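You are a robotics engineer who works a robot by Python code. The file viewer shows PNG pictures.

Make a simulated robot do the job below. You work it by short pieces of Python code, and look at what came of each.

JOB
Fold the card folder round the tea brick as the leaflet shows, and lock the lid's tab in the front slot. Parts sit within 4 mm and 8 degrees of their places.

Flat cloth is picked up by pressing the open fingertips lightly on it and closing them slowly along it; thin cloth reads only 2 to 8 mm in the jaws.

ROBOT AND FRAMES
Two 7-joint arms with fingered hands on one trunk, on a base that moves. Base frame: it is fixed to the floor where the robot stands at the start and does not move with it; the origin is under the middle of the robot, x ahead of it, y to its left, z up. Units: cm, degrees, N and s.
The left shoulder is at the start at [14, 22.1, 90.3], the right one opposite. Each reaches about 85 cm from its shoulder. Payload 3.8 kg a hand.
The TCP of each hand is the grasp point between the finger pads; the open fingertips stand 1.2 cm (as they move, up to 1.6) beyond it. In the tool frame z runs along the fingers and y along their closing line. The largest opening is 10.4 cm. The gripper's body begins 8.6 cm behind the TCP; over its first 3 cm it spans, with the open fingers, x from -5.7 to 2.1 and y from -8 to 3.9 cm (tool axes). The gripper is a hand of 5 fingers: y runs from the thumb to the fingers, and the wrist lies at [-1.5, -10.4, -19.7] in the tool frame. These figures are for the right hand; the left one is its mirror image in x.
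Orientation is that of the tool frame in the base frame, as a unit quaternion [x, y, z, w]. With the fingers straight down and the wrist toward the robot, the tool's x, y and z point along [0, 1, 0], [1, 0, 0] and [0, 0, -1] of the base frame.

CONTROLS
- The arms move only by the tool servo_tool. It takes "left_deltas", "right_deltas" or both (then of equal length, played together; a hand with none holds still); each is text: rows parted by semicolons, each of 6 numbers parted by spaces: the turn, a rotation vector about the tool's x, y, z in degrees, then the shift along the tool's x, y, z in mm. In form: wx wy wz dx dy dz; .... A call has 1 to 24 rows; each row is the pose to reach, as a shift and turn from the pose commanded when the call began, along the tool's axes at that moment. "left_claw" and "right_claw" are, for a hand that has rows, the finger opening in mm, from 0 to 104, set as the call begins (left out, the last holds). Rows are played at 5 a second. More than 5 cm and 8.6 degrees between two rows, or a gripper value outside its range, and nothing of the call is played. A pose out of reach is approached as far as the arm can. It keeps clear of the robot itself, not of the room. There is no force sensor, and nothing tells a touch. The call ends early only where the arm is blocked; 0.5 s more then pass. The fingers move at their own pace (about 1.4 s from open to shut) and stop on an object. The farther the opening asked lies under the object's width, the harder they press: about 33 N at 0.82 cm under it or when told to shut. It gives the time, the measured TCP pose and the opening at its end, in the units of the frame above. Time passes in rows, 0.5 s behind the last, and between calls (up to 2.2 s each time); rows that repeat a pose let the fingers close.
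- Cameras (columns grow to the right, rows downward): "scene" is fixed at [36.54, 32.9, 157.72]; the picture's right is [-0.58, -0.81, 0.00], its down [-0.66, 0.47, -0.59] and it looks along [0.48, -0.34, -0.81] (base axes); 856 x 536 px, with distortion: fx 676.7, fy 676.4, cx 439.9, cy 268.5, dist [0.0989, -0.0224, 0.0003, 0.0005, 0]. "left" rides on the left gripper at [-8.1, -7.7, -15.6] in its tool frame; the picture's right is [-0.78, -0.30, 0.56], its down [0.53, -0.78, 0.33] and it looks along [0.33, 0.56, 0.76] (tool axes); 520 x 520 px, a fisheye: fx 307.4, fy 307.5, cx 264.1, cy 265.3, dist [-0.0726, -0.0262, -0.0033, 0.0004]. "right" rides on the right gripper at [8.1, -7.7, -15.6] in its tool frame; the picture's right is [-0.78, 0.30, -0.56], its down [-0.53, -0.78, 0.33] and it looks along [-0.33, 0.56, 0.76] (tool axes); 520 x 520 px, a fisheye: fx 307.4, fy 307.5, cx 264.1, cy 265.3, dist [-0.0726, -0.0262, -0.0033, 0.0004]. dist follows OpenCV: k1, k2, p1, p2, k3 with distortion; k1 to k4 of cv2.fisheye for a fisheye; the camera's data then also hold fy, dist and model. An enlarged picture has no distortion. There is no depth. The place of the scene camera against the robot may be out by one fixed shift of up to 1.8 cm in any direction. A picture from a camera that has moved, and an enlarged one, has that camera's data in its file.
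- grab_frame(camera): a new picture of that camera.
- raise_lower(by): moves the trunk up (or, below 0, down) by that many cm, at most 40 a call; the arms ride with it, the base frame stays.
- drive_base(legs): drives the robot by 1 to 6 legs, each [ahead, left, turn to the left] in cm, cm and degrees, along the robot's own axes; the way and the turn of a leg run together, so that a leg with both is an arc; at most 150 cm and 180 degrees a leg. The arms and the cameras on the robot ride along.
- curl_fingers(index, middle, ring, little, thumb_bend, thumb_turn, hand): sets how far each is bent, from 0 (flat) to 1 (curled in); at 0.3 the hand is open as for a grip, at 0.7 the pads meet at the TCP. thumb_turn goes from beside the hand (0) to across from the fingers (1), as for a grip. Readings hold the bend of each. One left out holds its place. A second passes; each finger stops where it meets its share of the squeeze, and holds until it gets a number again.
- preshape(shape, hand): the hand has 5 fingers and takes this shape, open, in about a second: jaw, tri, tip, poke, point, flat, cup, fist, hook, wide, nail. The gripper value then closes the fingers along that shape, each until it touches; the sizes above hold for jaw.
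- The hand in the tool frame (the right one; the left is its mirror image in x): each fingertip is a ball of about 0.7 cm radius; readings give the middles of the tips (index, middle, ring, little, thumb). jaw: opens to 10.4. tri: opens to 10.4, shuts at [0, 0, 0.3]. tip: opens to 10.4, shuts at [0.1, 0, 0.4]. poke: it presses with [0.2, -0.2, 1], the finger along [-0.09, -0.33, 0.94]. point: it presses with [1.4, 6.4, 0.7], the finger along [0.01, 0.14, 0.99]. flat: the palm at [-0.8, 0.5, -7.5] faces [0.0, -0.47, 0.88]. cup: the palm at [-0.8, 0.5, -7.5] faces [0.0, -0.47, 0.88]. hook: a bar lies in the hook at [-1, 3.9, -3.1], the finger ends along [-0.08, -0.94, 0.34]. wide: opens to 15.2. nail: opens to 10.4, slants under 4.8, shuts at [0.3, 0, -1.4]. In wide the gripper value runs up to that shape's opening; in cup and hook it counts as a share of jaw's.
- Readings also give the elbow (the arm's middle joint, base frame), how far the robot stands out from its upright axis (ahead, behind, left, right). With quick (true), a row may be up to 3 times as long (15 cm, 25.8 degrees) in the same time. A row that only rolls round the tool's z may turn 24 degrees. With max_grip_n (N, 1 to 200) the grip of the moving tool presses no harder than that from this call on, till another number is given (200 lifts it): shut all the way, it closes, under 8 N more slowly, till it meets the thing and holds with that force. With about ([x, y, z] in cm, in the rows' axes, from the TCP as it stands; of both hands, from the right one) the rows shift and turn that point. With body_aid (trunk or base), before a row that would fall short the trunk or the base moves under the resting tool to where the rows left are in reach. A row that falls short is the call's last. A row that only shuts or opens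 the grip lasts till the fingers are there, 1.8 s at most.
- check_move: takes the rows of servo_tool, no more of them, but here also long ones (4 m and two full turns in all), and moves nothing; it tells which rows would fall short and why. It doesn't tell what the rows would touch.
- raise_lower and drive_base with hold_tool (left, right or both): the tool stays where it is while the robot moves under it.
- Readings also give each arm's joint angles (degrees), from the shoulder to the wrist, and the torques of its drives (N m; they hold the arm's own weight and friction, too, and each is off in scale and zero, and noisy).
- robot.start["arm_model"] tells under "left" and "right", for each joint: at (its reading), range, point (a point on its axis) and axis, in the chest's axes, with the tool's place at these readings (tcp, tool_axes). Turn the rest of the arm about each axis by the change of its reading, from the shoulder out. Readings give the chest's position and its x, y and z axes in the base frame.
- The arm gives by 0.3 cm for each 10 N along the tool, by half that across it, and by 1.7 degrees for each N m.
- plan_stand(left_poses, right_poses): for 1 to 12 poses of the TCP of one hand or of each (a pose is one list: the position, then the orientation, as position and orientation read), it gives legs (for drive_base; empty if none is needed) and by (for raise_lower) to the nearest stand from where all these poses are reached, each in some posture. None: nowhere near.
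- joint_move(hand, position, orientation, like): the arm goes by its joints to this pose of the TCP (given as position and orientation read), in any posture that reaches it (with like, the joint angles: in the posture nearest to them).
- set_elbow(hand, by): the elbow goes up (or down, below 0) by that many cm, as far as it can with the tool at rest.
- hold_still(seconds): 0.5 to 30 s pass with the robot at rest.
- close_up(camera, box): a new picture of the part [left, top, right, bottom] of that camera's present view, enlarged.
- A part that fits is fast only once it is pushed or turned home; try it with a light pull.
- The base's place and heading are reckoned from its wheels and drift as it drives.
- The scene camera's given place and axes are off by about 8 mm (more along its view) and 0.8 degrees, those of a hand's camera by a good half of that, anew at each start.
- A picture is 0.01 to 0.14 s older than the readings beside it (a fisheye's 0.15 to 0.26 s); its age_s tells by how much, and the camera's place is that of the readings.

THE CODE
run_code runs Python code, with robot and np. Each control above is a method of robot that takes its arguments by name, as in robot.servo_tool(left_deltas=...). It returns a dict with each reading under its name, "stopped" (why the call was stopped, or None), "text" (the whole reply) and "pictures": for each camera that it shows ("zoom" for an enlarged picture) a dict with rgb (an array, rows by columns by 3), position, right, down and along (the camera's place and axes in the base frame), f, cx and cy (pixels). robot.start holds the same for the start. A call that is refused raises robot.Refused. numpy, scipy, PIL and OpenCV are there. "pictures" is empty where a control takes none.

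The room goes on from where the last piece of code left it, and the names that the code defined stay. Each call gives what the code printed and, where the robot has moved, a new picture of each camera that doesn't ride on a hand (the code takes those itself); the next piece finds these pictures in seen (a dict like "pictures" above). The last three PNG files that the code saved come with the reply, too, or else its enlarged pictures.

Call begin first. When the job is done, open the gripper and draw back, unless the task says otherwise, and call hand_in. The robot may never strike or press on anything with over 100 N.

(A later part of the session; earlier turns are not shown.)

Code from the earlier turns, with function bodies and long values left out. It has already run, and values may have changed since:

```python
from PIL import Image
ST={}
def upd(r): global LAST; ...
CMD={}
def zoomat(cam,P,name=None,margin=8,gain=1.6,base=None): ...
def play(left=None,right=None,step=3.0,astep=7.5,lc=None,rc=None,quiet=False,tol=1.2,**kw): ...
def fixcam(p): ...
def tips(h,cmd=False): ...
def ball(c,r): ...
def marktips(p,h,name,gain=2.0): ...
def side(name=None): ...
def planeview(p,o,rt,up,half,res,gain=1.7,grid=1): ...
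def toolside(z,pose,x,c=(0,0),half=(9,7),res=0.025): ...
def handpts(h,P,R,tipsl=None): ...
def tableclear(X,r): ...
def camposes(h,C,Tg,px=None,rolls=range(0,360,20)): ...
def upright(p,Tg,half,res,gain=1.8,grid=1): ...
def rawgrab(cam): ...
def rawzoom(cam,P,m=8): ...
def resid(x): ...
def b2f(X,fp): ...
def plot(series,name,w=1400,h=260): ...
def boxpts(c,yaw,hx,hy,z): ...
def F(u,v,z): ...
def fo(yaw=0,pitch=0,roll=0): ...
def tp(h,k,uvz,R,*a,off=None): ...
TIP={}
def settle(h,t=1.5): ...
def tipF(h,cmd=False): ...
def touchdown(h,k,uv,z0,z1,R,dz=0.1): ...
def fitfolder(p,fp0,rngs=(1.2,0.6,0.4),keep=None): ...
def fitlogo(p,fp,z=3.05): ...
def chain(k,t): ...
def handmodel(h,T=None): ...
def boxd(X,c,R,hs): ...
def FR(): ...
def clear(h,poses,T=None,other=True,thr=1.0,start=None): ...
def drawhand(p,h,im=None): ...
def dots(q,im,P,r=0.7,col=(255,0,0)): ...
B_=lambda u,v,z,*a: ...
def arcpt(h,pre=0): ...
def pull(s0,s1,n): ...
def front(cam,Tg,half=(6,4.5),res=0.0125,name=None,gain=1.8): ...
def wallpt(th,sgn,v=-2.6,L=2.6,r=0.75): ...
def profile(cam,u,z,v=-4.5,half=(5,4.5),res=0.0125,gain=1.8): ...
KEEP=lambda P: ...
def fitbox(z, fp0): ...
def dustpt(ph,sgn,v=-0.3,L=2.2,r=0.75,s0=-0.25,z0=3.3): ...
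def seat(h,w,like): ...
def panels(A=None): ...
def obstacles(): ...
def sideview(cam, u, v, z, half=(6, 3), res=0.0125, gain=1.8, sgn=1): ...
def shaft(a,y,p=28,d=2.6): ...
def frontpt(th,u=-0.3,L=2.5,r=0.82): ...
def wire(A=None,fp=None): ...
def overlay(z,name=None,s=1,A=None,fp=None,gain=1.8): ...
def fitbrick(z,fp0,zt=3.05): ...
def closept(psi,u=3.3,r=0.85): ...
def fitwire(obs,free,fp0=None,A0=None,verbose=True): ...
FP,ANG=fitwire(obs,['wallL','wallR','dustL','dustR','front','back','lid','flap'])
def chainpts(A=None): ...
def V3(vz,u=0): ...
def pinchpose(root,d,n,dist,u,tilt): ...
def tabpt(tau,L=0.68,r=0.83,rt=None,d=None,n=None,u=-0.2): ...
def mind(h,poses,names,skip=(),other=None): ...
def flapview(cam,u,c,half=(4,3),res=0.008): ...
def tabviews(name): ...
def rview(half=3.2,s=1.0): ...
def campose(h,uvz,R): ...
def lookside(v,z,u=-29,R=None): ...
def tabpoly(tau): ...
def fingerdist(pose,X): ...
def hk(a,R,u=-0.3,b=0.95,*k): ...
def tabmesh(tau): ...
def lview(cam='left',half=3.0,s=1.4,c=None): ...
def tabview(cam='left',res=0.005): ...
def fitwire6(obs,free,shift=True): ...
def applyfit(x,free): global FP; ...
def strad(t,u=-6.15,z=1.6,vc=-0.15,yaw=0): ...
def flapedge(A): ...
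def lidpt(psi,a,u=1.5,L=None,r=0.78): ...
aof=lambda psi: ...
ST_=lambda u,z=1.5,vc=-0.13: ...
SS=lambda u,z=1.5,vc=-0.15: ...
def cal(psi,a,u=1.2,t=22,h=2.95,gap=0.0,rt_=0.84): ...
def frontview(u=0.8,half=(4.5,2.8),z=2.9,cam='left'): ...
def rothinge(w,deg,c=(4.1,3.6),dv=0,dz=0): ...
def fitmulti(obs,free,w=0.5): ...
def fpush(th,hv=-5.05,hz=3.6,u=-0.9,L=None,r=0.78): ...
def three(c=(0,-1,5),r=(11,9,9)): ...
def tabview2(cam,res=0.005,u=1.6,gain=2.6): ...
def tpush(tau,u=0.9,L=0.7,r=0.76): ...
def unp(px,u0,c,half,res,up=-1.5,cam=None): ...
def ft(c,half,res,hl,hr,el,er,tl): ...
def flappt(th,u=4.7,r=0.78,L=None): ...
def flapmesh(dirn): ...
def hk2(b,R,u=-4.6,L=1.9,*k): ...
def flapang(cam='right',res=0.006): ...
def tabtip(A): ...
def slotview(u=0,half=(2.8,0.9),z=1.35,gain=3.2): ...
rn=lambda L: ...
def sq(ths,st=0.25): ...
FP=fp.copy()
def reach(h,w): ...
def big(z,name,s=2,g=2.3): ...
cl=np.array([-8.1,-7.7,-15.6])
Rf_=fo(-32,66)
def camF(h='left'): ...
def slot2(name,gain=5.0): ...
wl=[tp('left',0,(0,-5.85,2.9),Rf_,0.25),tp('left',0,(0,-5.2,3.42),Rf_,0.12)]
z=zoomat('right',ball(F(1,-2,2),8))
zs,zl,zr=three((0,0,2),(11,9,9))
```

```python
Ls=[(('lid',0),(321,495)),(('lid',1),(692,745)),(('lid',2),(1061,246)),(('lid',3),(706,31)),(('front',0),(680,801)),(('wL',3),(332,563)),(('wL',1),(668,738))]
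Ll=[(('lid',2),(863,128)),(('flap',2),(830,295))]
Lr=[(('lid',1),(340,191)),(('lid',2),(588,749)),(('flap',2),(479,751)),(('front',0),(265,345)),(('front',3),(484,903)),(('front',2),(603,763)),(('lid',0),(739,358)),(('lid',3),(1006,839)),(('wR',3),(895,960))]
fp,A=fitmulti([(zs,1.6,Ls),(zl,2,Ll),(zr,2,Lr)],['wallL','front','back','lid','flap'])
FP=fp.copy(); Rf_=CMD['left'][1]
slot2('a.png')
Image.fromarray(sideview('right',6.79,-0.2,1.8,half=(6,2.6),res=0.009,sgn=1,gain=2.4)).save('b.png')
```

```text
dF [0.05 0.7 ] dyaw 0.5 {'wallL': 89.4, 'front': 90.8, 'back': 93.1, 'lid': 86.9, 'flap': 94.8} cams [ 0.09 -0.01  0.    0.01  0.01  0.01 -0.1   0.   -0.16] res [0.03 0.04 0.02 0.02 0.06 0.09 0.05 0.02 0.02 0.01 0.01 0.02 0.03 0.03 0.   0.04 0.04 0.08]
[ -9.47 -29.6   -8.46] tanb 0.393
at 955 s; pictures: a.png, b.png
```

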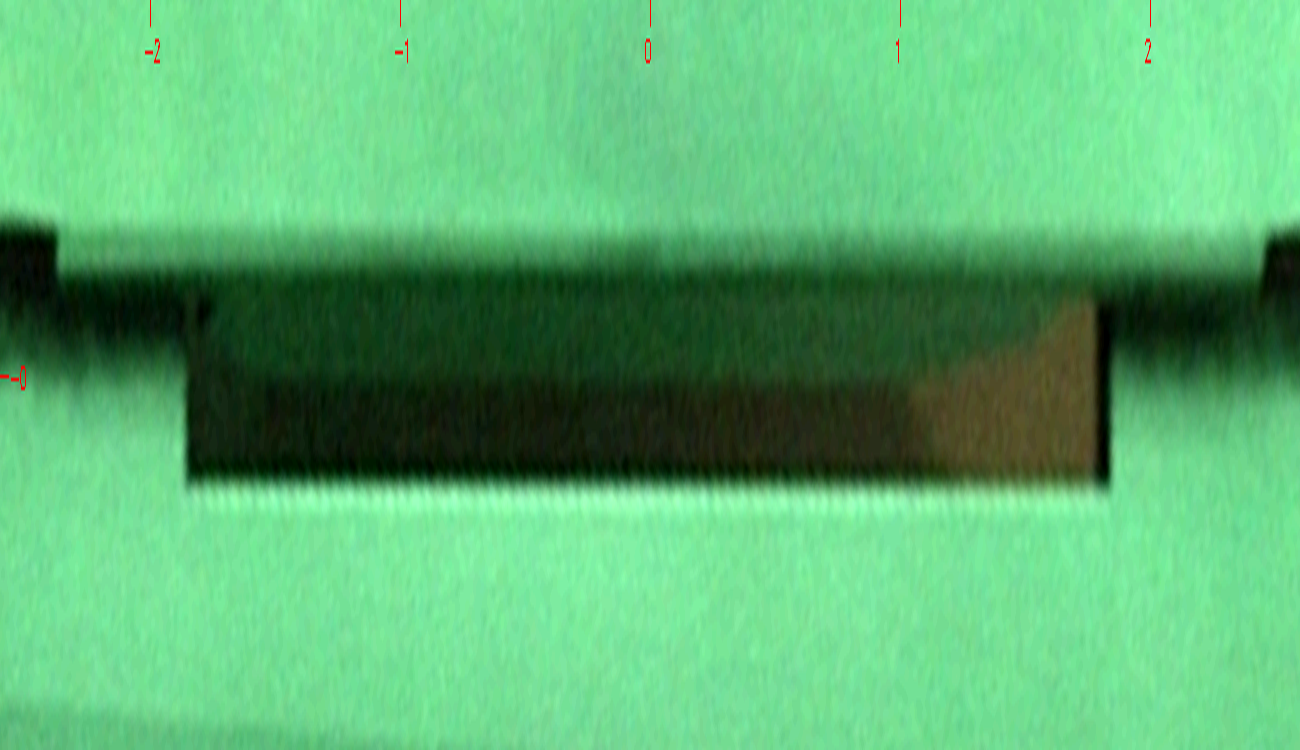

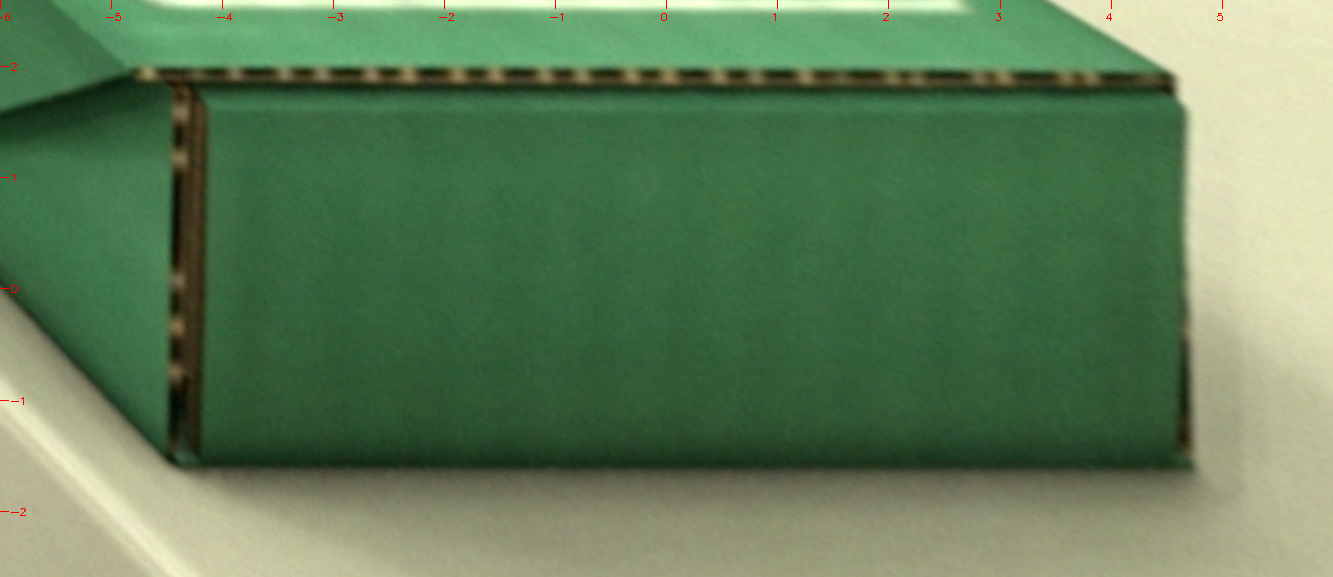

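```python
ANG.update(wall=90,dust=90,tab=100)
for R_ in (fo(55,27),fo(70,27),fo(80,25),fo(70,20)):
    wr=[tp('right',0,(4,2,10),R_),tp('right',0,(0,6,7),R_),tp('right',0,(0,5.8,3.2),R_),tp('right',0,(0,5.03,3.2),R_)]
    print(reach('right',wr),end=' '); clear('right',wr,thr=1.2,other=tp('left',0,(0,-5.85,3.3),Rf_))
wl=[tp('left',0,(-2,-9.4,3.2),Rf_),tp('left',0,(0,-6.5,3.2),Rf_),tp('left',0,(0,-5.5,3.2),Rf_)]
clear('left',wl,thr=1.5)
```

```text
True right clearance {('brick', 't2'): -0.72, ('dustR', 't2'): -1.1, ('lid', 't2'): -0.89, ('lid', 't3'): -0.83, ('brick', 't3'): -0.24, ('wallR', 'm2'): 0.14, ('wallR', 't2'): 0.07, ('dustR', 'm2'): 0.11, ('dustR', 't3'): -0.62, ('dustR', 't3T'): 0.13, ('back', 'i3'): -0.17, ('back', 'i3T'): -0.12, ('back', 'm2'): -0.0, ('back', 't3T'): 0.44, ('lid', 'i3'): -0.09, ('lid', 'i3T'): 0.02, ('lid', 'm2'): -0.11, ('lid', 't3T'): -0.25, ('brick', 'i3'): 0.31, ('brick', 'i3T'): 0.18, ('brick', 'm1'): 0.8, ('brick', 'm2'): 0.59, ('brick', 't1'): 1.19, ('brick', 't3T'): 0.4, ('wallR', 'm1'): 0.86, ('wallR', 'm3'): 0.82, ('wallR', 't1'): 0.74, ('dustR', 'm1'): 0.42, ('dustR', 'm3'): 0.83, ('dustR', 't1'): 0.69, ('back', 'i2'): 0.59, ('back', 'm1'): 0.24, ('back', 'm3'): 1.06, ('back', 'r2'): 0.8, ('back', 't3'): 0.79, ('lid', 'i2'): 0.54, ('lid', 'm1'): 0.15, ('lid', 'm3'): 0.68, ('lid', 'r2'): 0.76, ('lid', 't1'): 0.44, ('wallR', 'r1'): 1.16, ('wallR', 'r2'): 1.0, ('dustR', 'r1'): 1.17, ('dustR', 'r2'): 1.02, ('back', 'r1'): 0.87, ('lid', 'r1'): 0.85}
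True right clearance {('brick', 't2'): -0.72, ('wallR', 't2'): -0.53, ('dustR', 't2'): -1.1, ('back', 't2'): 0.43, ('lid', 't2'): -0.89, ('lid', 't3'): -0.83, ('brick', 't3'): -0.24, ('wallR', 't3'): 0.54, ('dustR', 't3'): -0.62, ('dustR', 't3T'): 0.02, ('back', 'i3'): -0.11, ('back', 'i3T'): -0.1, ('back', 't3'): -0.19, ('back', 't3T'): -0.16, ('lid', 'i3'): -0.04, ('lid', 'i3T'): 0.04, ('lid', 't3T'): -0.25, ('brick', 'i3'): 0.35, ('brick', 'i3T'): 0.2, ('brick', 't3T'): 0.4, ('wallR', 'm2'): 0.49, ('dustR', 'm2'): 0.58, ('back', 'i2'): 0.64, ('back', 'm2'): 0.32, ('lid', 'i2'): 0.59, ('lid', 'm2'): 0.33, ('lid', 't1'): 1.19, ('brick', 'm2'): 1.0, ('wallR', 'm3'): 1.19, ('dustR', 'm1'): 1.1, ('back', 'm1'): 0.78, ('back', 'm3'): 1.11, ('lid', 'm1'): 0.79, ('lid', 'm3'): 1.09}
True right clearance {('wallR', 't2'): -0.6, ('dustR', 't2'): -0.87, ('back', 't2'): -0.65, ('lid', 't2'): -1.12, ('brick', 't2'): -0.49, ('brick', 't3'): -0.03, ('wallR', 't3'): 0.24, ('dustR', 't3'): -0.41, ('back', 'i3'): -0.07, ('back', 'i3T'): -0.08, ('back', 't3'): -0.54, ('back', 't3T'): -0.0, ('lid', 'i3'): 0.01, ('lid', 'i3T'): 0.06, ('lid', 't3'): -0.68, ('lid', 't3T'): -0.1, ('brick', 'i3'): 0.4, ('brick', 'i3T'): 0.22, ('brick', 't3T'): 0.55, ('dustR', 't3T'): 0.17, ('back', 'i2'): 0.71, ('lid', 'i2'): 0.67}
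True right clearance {('brick', 't2'): 0.08, ('wallR', 't2'): 0.16, ('dustR', 't2'): -0.3, ('dustR', 't3'): 0.11, ('back', 'i3'): -0.09, ('back', 'i3T'): -0.1, ('back', 't2'): 0.51, ('back', 't3'): 0.28, ('lid', 'i3'): -0.02, ('lid', 'i3T'): 0.04, ('lid', 't2'): -0.57, ('lid', 't3'): -0.16, ('brick', 'i3'): 0.39, ('brick', 'i3T'): 0.2, ('brick', 't3'): 0.49, ('brick', 't3T'): 0.91, ('wallR', 't3'): 0.91, ('dustR', 't3T'): 0.53, ('back', 'i2'): 0.73, ('back', 't3T'): 0.35, ('lid', 'i2'): 0.69, ('lid', 't3T'): 0.27, ('wallR', 'm2'): 1.14, ('dustR', 'm2'): 1.16, ('back', 'm2'): 0.89, ('lid', 'm2'): 0.86}
left clearance {('lid', 'i3T'): -0.19, ('flap', 'i3T'): -0.41, ('table', 'r1'): 0.63, ('front', 'i3'): 0.25, ('front', 'i3T'): -0.07, ('lid', 'i3'): -0.02, ('flap', 'i3'): -0.11, ('table', 'm1'): 1.01, ('table', 'm2'): 1.13, ('table', 'r2'): 0.62, ('table', 'l1'): 1.01, ('table', 'l2'): 0.73, ('table', 'l3'): 1.43, ('brick', 'i3'): 1.28, ('brick', 'i3T'): 0.94, ('front', 'i2'): 1.22, ('lid', 'i2'): 0.86, ('flap', 'i2'): 0.8, ('tab', 'i3'): 1.34, ('tab', 'i3T'): 1.05}
at 955 s; pictures: scene
```

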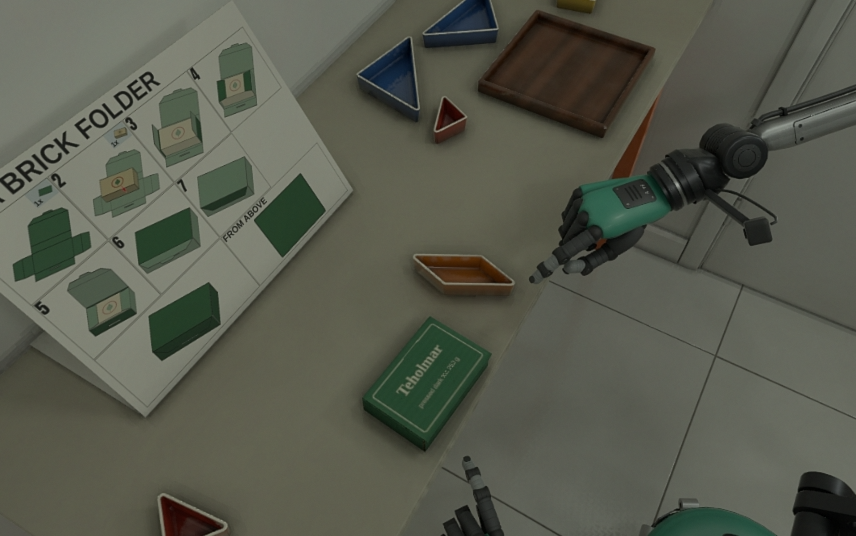

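```python
for yw,pt,rl in ((70,10,0),(55,8,0),(70,4,0),(60,14,-12),(60,14,12),(85,12,0)):
    R_=fo(yw,pt,rl)
    wr=[tp('right',0,(4,2,10),R_),tp('right',0,(0,6,7),R_),tp('right',0,(0,5.8,3.2),R_),tp('right',0,(0,5.03,3.2),R_)]
    print(yw,pt,rl,reach('right',wr),end=' '); clear('right',wr,thr=0.9,other=tp('left',0,(0,-5.85,3.3),Rf_))
for R_ in (fo(-32,60),):
    wl=[tp('left',0,(-2,-9.4,3.2),R_),tp('left',0,(0,-6.5,3.2),R_),tp('left',0,(0,-5.5,3.2),R_)]
    clear('left',wl,thr=1.5); print(b2f(wl[-1][0]+wl[-1][1]@cl,FP).round(1))
```

```text
70 10 0 True right clearance {('back', 'i3T'): -0.09, ('dustR', 't2'): 0.82, ('back', 'i3'): -0.05, ('lid', 'i3'): 0.02, ('lid', 'i3T'): 0.04, ('lid', 't2'): 0.55, ('lid', 't3'): 0.86, ('brick', 'i3'): 0.43, ('brick', 'i3T'): 0.21, ('back', 'i2'): 0.83, ('lid', 'i2'): 0.79}
55 8 0 True right clearance {('back', 'i3T'): -0.11, ('back', 'i3'): -0.06, ('lid', 'i3'): 0.01, ('lid', 'i3T'): 0.03, ('lid', 't2'): 0.77, ('brick', 'i3'): 0.43, ('brick', 'i3T'): 0.2, ('back', 'i2'): 0.83, ('lid', 'i2'): 0.8}
70 4 0 True right clearance {('back', 'i3T'): -0.09, ('back', 'i3'): -0.03, ('lid', 'i3'): 0.04, ('lid', 'i3T'): 0.04, ('brick', 'i3'): 0.45, ('brick', 'i3T'): 0.22, ('back', 'i2'): 0.86, ('lid', 'i2'): 0.83}
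60 14 -12 True right clearance {('back', 'i3T'): -0.12, ('lid', 'i3T'): 0.02, ('lid', 't2'): -0.12, ('brick', 't2'): 0.53, ('dustR', 't2'): 0.15, ('dustR', 't3'): 0.53, ('back', 'i3'): -0.19, ('lid', 'i3'): -0.11, ('lid', 't3'): 0.26, ('lid', 't3T'): 0.59, ('brick', 'i3'): 0.31, ('brick', 'i3T'): 0.18, ('back', 'i2'): 0.64, ('lid', 'i2'): 0.59}
60 14 12 True right clearance {('back', 'i3T'): -0.09, ('dustR', 't2'): 0.53, ('dustR', 't3'): 0.85, ('back', 'i3'): 0.01, ('back', 't3'): 0.89, ('back', 't3T'): 0.81, ('lid', 'i3'): 0.08, ('lid', 'i3T'): 0.04, ('lid', 't2'): 0.26, ('lid', 't3'): 0.58, ('lid', 't3T'): 0.71, ('brick', 'i3'): 0.48, ('brick', 'i3T'): 0.22, ('back', 'i2'): 0.89, ('back', 'm2'): 0.87, ('lid', 'i2'): 0.88, ('lid', 'm2'): 0.81}
85 12 0 True right clearance {('back', 'i3T'): -0.07, ('wallR', 't2'): 0.74, ('dustR', 't2'): 0.6, ('back', 'i3'): -0.03, ('back', 't2'): 0.41, ('back', 't3'): 0.75, ('lid', 'i3'): 0.04, ('lid', 'i3T'): 0.06, ('lid', 't2'): 0.33, ('lid', 't3'): 0.66, ('brick', 'i3'): 0.45, ('brick', 'i3T'): 0.23, ('back', 'i2'): 0.84, ('lid', 'i2'): 0.81, ('lid', 't3T'): 0.84}
left clearance {('lid', 'i3T'): -0.17, ('flap', 'i3T'): -0.41, ('front', 'i3'): 0.24, ('front', 'i3T'): -0.06, ('lid', 'i3'): -0.04, ('flap', 'i3'): -0.12, ('table', 'm1'): 1.49, ('table', 'r1'): 1.21, ('table', 'r2'): 1.19, ('table', 'l2'): 1.29, ('brick', 'i3'): 1.27, ('brick', 'i3T'): 0.95, ('front', 'i2'): 1.2, ('lid', 'i2'): 0.82, ('flap', 'i2'): 0.77, ('tab', 'i3'): 1.36, ('tab', 'i3T'): 1.03}
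[[ -5.1 -26.4  -1.1]]
at 955 s; pictures: scene
```

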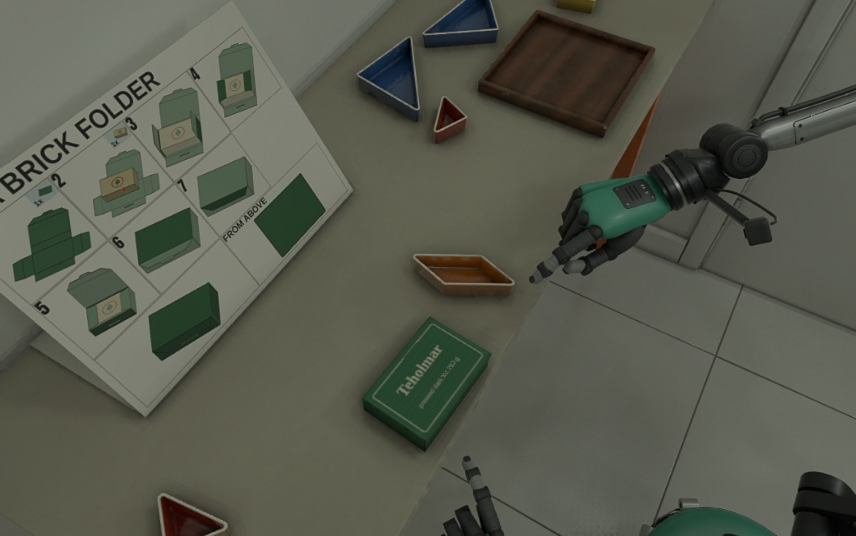

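```python
Rb=fo(70,4); Rg=fo(-32,60)
wr=[tp('right',0,(6,1,11),Rb),tp('right',0,(0,6,7.5),Rb),tp('right',0,(0,5.7,3.3),Rb,1.0)]
wl=[tp('left',0,(-2,-9.6,1.5),Rf_),tp('left',0,(-1,-9,3.4),Rg),tp('left',0,(-0.1,-6.6,3.4),Rg,1.0)]
clear('right',wr,thr=1.0); clear('left',wl,thr=1.0,other=wr[-1][:2])
play(left=wl,right=wr)
print(tipF('left')[0],tipF('right')[0])
zs,zl,zr=three((0,0,2),(11,8,9))
```

```text
right clearance {('back', 'i3T'): 0.58, ('lid', 'i3T'): 0.68, ('brick', 'i3T'): 0.89, ('back', 'i3'): 0.64, ('lid', 'i3'): 0.71}
left clearance {('lid', 'i3T'): 0.76, ('flap', 'i3'): 0.96, ('flap', 'i3T'): 0.68}
left T [ 58.93 -14.16  75.83] err [ 0.09 -0.09 -0.05] rot [ 0.01 -0.04  0.09] open 9.59 q [  -2.    8.  -10.   90.  130.  -33. -125.]
right T [ 71.12 -24.49  80.95] err [-0.07  0.1   0.09] rot [-0.07  0.08  0.03] open 0.0 q [ 77.  24. -80.  59. 100. -48. -43.]
[ 0.08 -6.37  3.29] [-0.03  5.5   3.5 ]
at 958 s; pictures: scene, a.png, b.png, c.png
```

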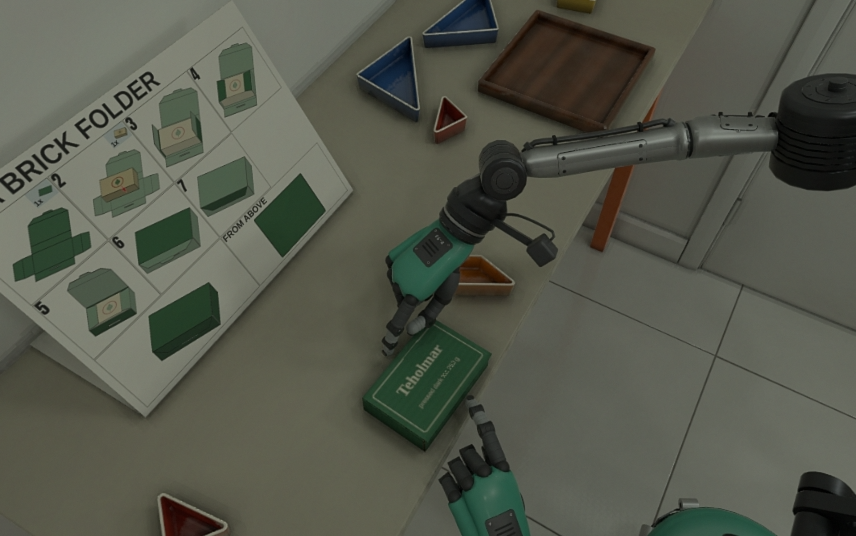

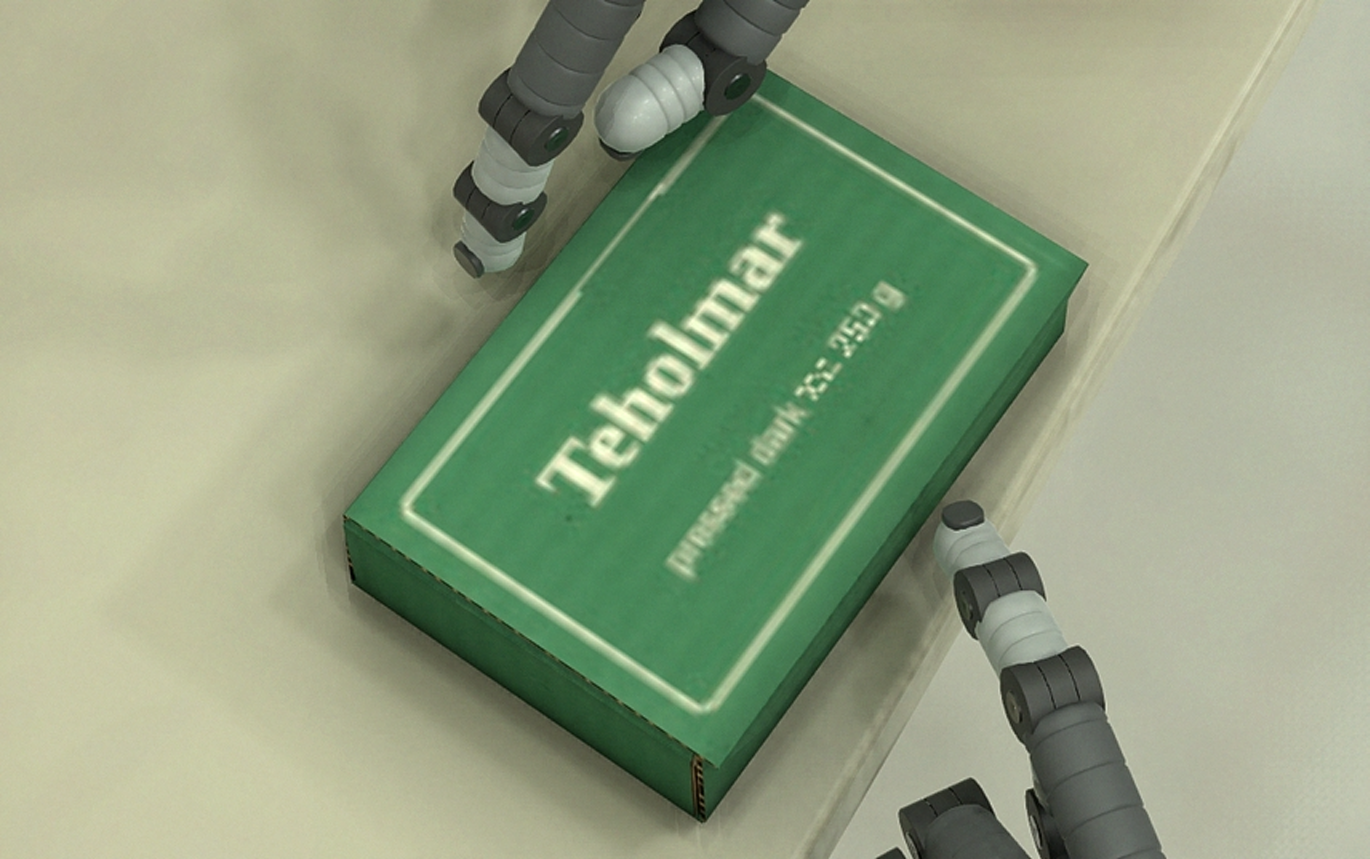

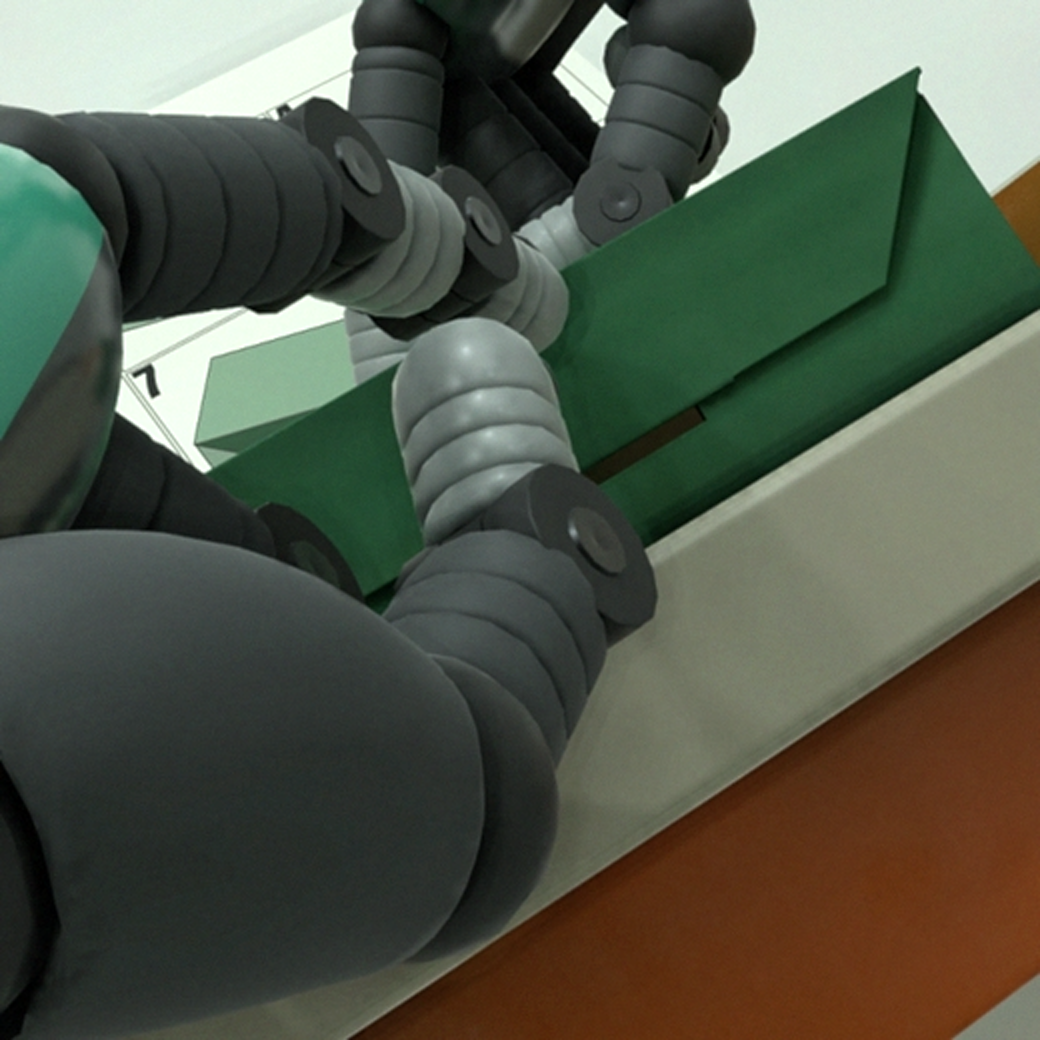

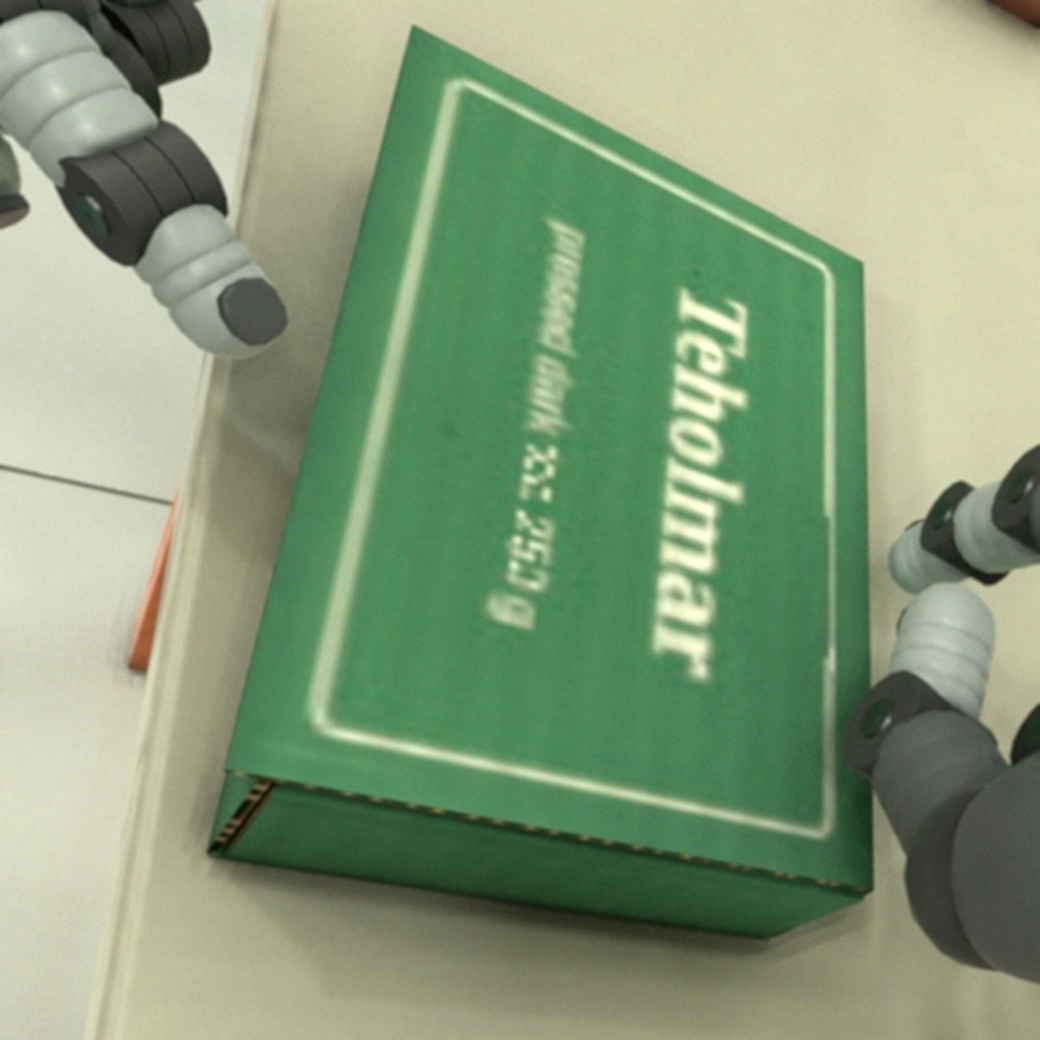

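```python
def pin(vl,zl_,vr,zr_,st=0.12,ul=-0.15,ur=0.0):
    play(left=[tp('left',0,(ul,vl,zl_),Rg,st)],right=[tp('right',0,(ur,vr,zr_),Rb,st)]); print(tipF('left')[0],tipF('right')[0])
def look2():
    z=zoomat('right',ball(F(0,-5.3,3.3),2.2)); big(z,'a.png',2,2.0)
    Image.fromarray(profile('left',2.5,2.0,v=-4.8,half=(4.8,2.6),res=0.007,gain=2.8)).save('b.png')
    Image.fromarray(sideview('scene',-6.79,-0.2,1.8,half=(6,2.8),res=0.009,sgn=-1,gain=2.6)).save('c.png')
pin(-6.1,3.4,5.3,3.0,0.2)
pin(-5.8,3.4,5.08,3.0,0.1)
look2()
```

```text
left T [ 59.22 -14.06  75.76] err [-0.11  0.01 -0.12] rot [ 0.01 -0.04  0.09] open 9.59 q [  -1.    8.  -10.   89.  130.  -33. -124.]
right T [ 70.83 -24.56  80.49] err [ 0.05 -0.01 -0.07] rot [-0.12 -0.02  0.03] open 0.0 q [ 76.  25. -80.  60.  99. -47. -42.]
[-0.05 -6.09  3.22] [0.07 5.22 3.03]
left T [ 59.56 -14.01  75.81] err [-0.07  0.08 -0.07] rot [ 0.02 -0.3   0.17] open 0.0 q [  -0.    8.  -10.   88.  130.  -33. -124.]
right T [ 70.65 -24.61  80.5 ] err [ 0.08 -0.08 -0.06] rot [-0.12 -0.02 -0.08] open 0.0 q [ 76.  26. -80.  61.  99. -47. -42.]
[-0.12 -5.77  3.28] [0.08 5.22 3.21]
at 960 s; pictures: scene, a.png, b.png, c.png
```

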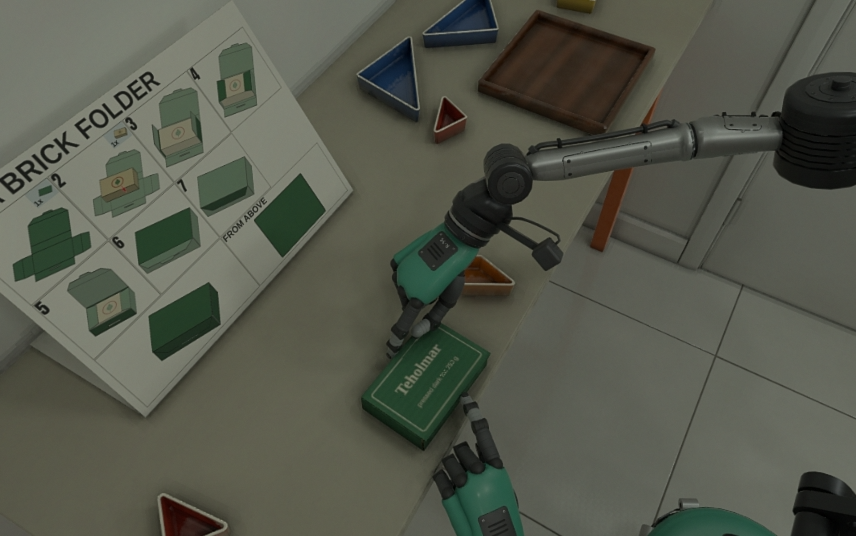

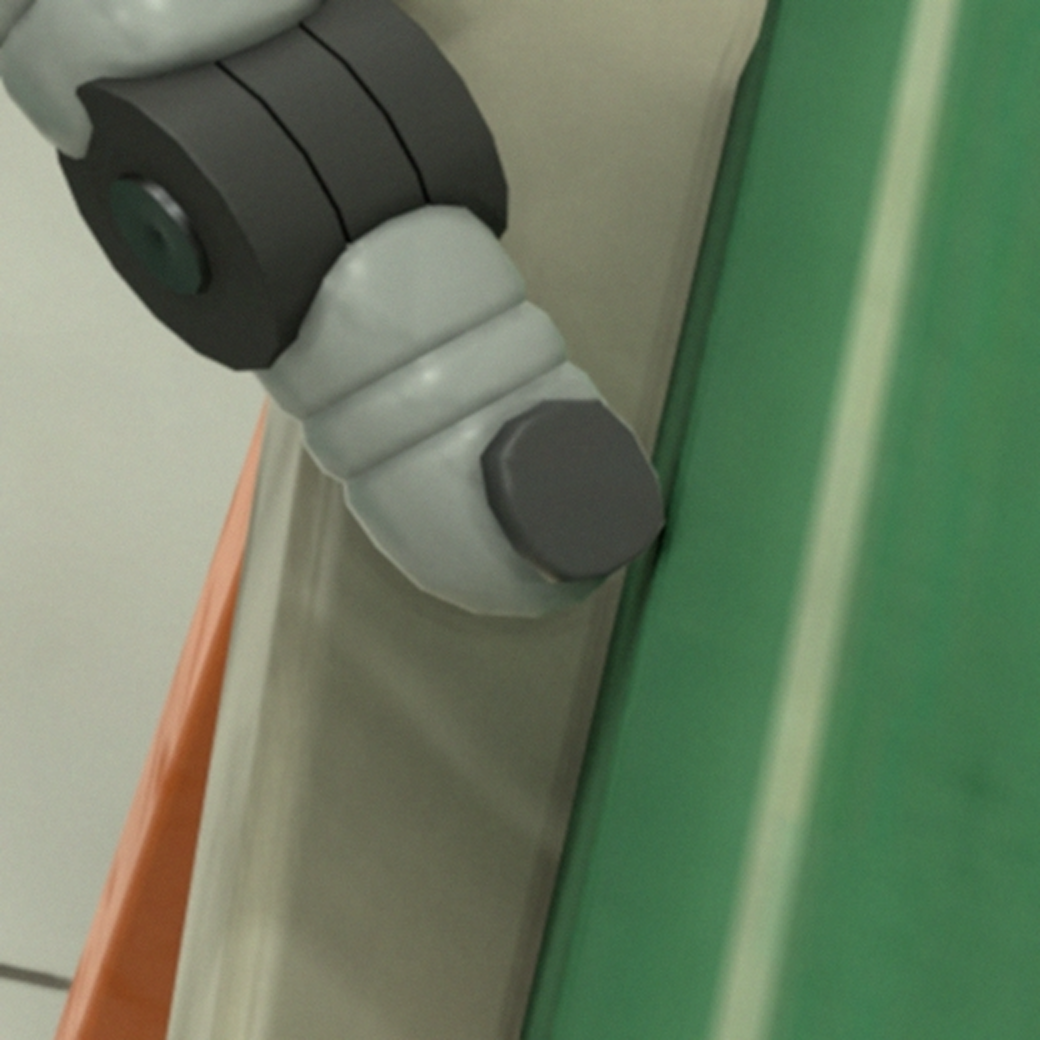

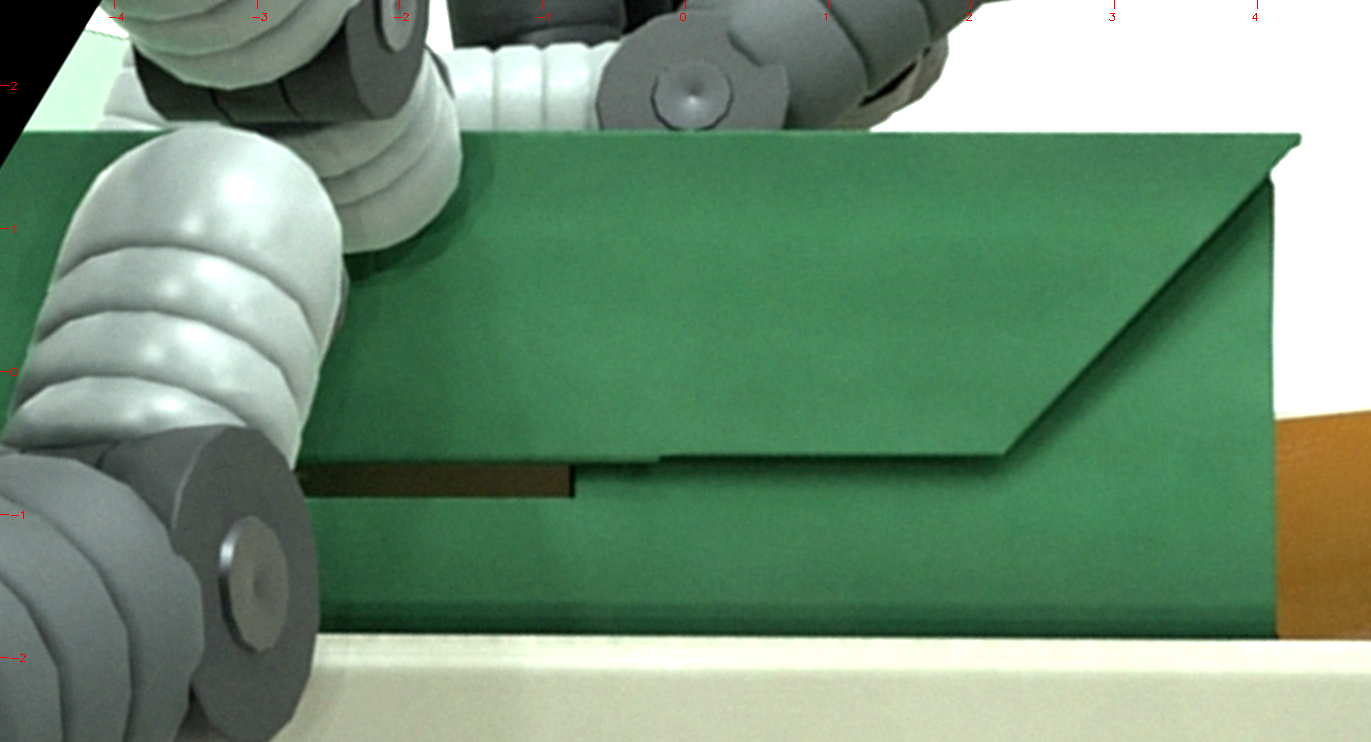

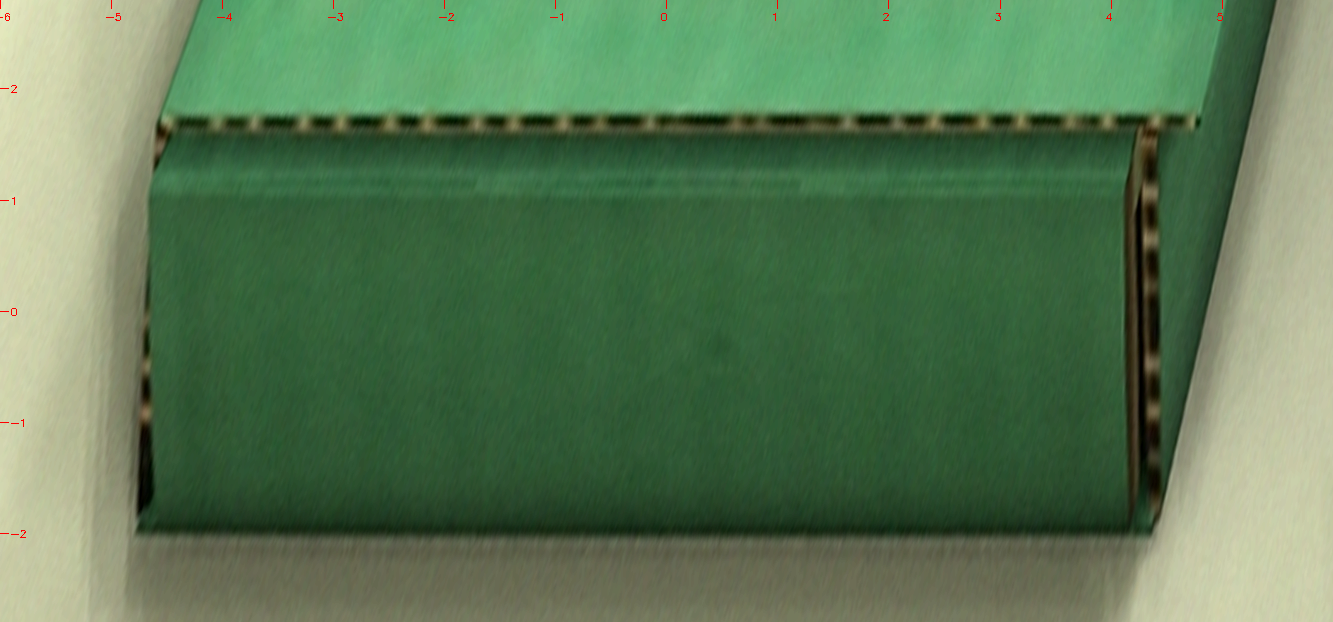

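```python
pin(-5.68,3.45,5.08,3.0,0.1)
pin(-5.62,3.9,5.08,3.0,0.1)
look2()
```

```text
left T [ 59.7  -14.18  75.86] err [-0.05 -0.08 -0.07] rot [ 0.06 -0.24 -0.02] open 0.0 q [  -0.    8.  -10.   88.  130.  -33. -124.]
right T [ 70.65 -24.61  80.5 ] err [ 0.08 -0.08 -0.06] rot [-0.07  0.09 -0.08] open 0.0 q [ 76.  26. -80.  61.  99. -47. -42.]
[ 0.05 -5.62  3.32] [0.13 5.25 2.97]
left T [ 59.87 -14.17  76.21] err [ 0.06 -0.06 -0.17] rot [ 0.05 -0.19  0.06] open 9.59 q [  -0.    8.  -10.   89.  129.  -32. -124.]
right T [ 70.67 -24.62  80.49] err [ 0.1  -0.09 -0.07] rot [-0.07  0.09 -0.2 ] open 9.63 q [ 76.  26. -80.  61.  99. -47. -42.]
[-0.01 -5.52  3.47] [0.29 5.19 3.07]
at 963 s; pictures: scene, a.png, b.png, c.png
```

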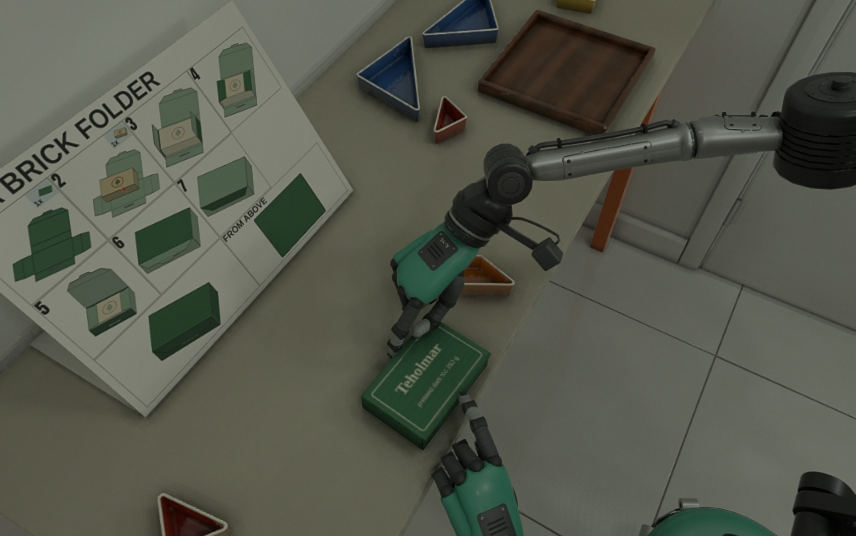

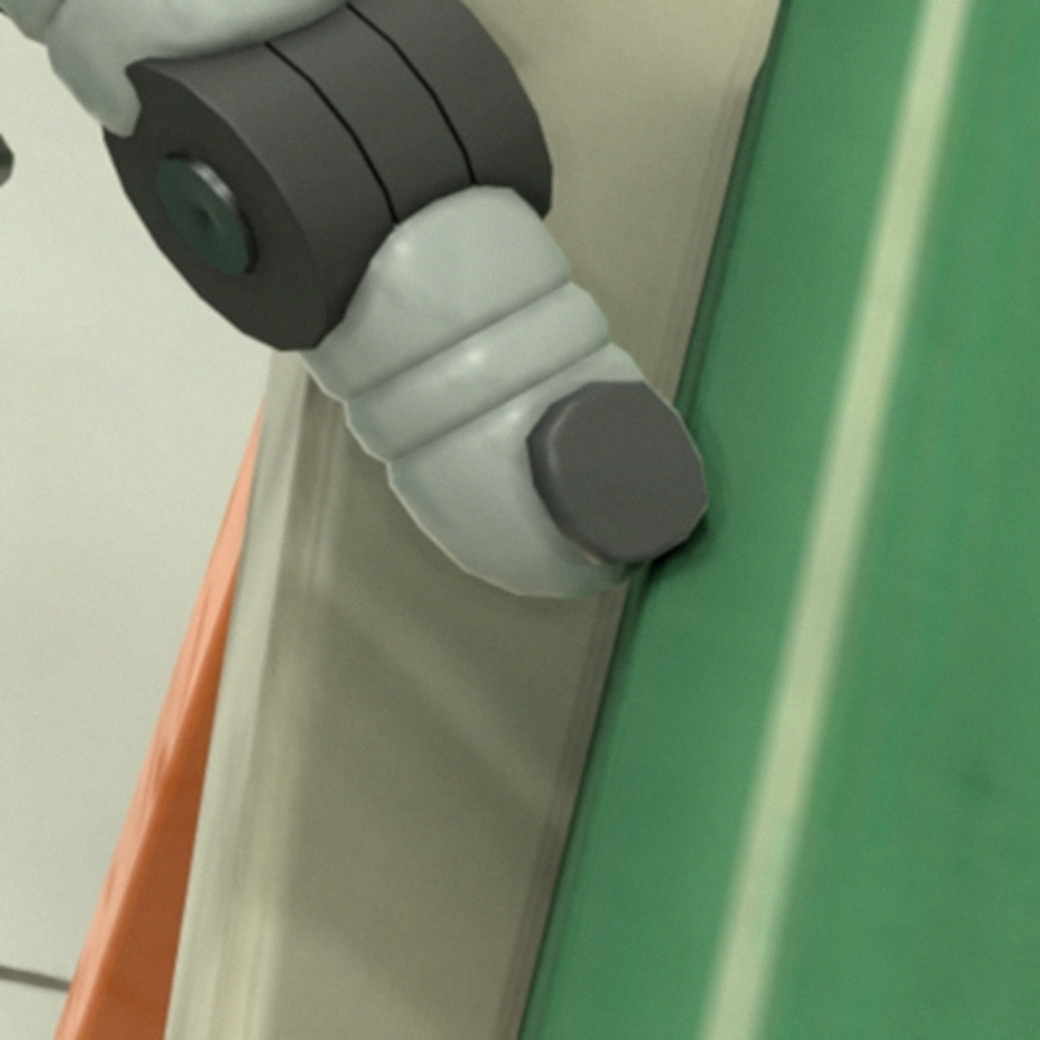

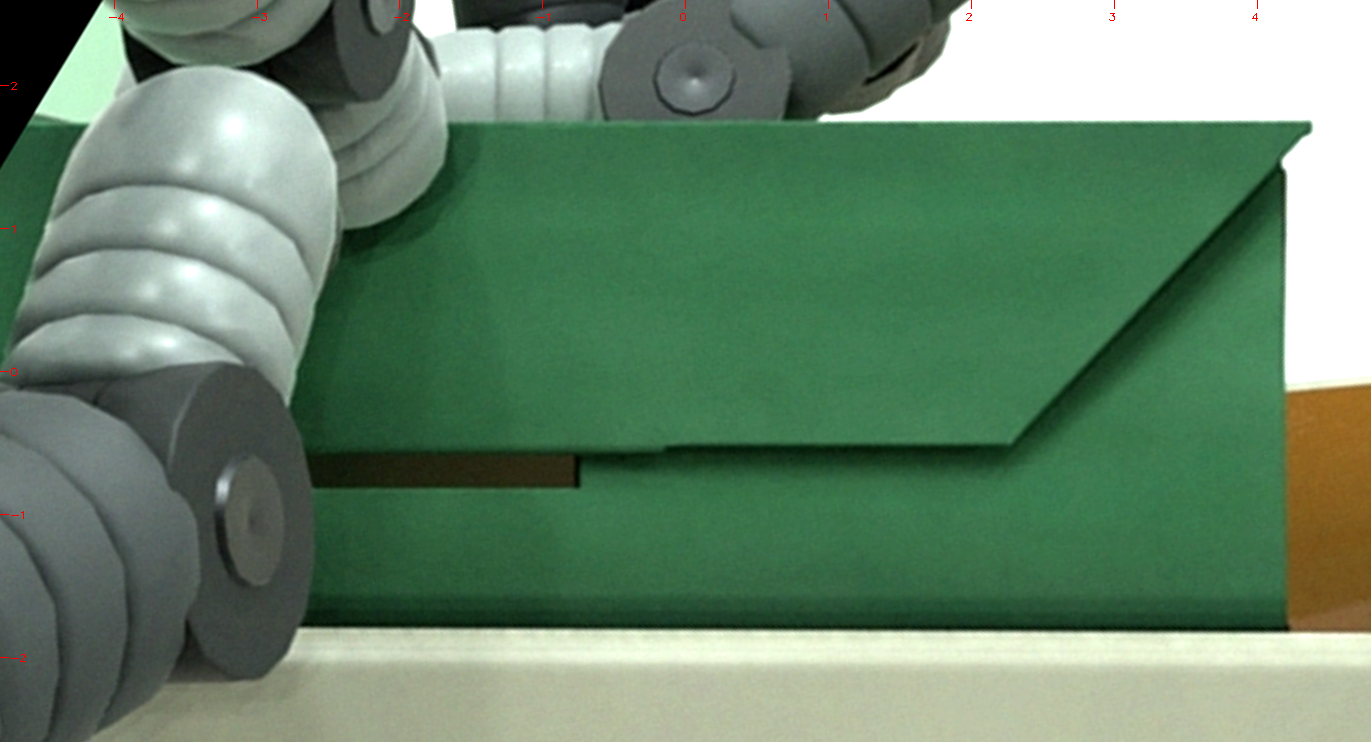

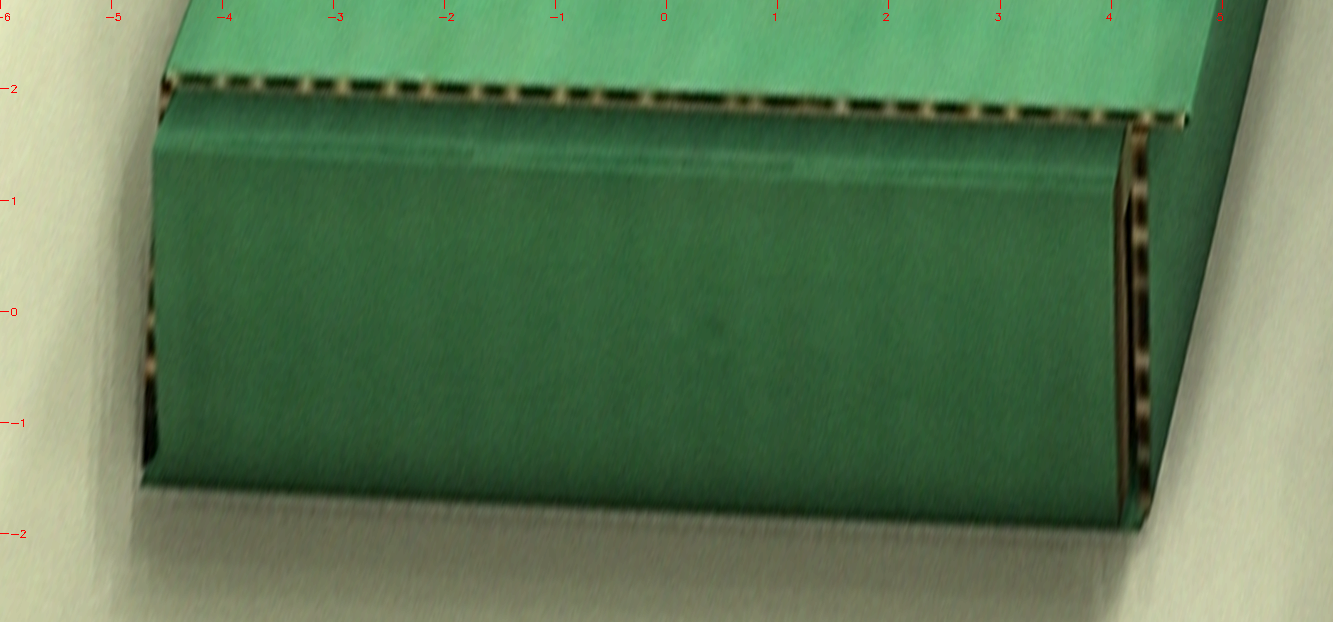

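```python
pin(-5.55,4.2,4.95,2.95,0.1)
print(ST['left_fingertips'][0],TIP['left'][0],ST['right_fingertips'][0],TIP['right'][0])
look2()
```

```text
left T [ 59.89 -14.09  76.69] err [0.   0.02 0.01] rot [ 0.03 -0.09  0.02] open 0.0 q [  -0.    8.  -11.   90.  129.  -32. -123.]
right T [ 70.46 -24.5   80.59] err [0.02 0.02 0.08] rot [-0.07  0.09 -0.08] open 9.63 q [ 76.  26. -80.  61.  99. -47. -42.]
[-0.11 -5.47  4.3 ] [-0.01  4.97  3.13]
[-1.4, 6.34, -0.03] [-1.39  6.21 -0.08] [1.4, 6.34, -0.01] [1.4  6.34 0.1 ]
at 964 s; pictures: scene, a.png, b.png, c.png
```

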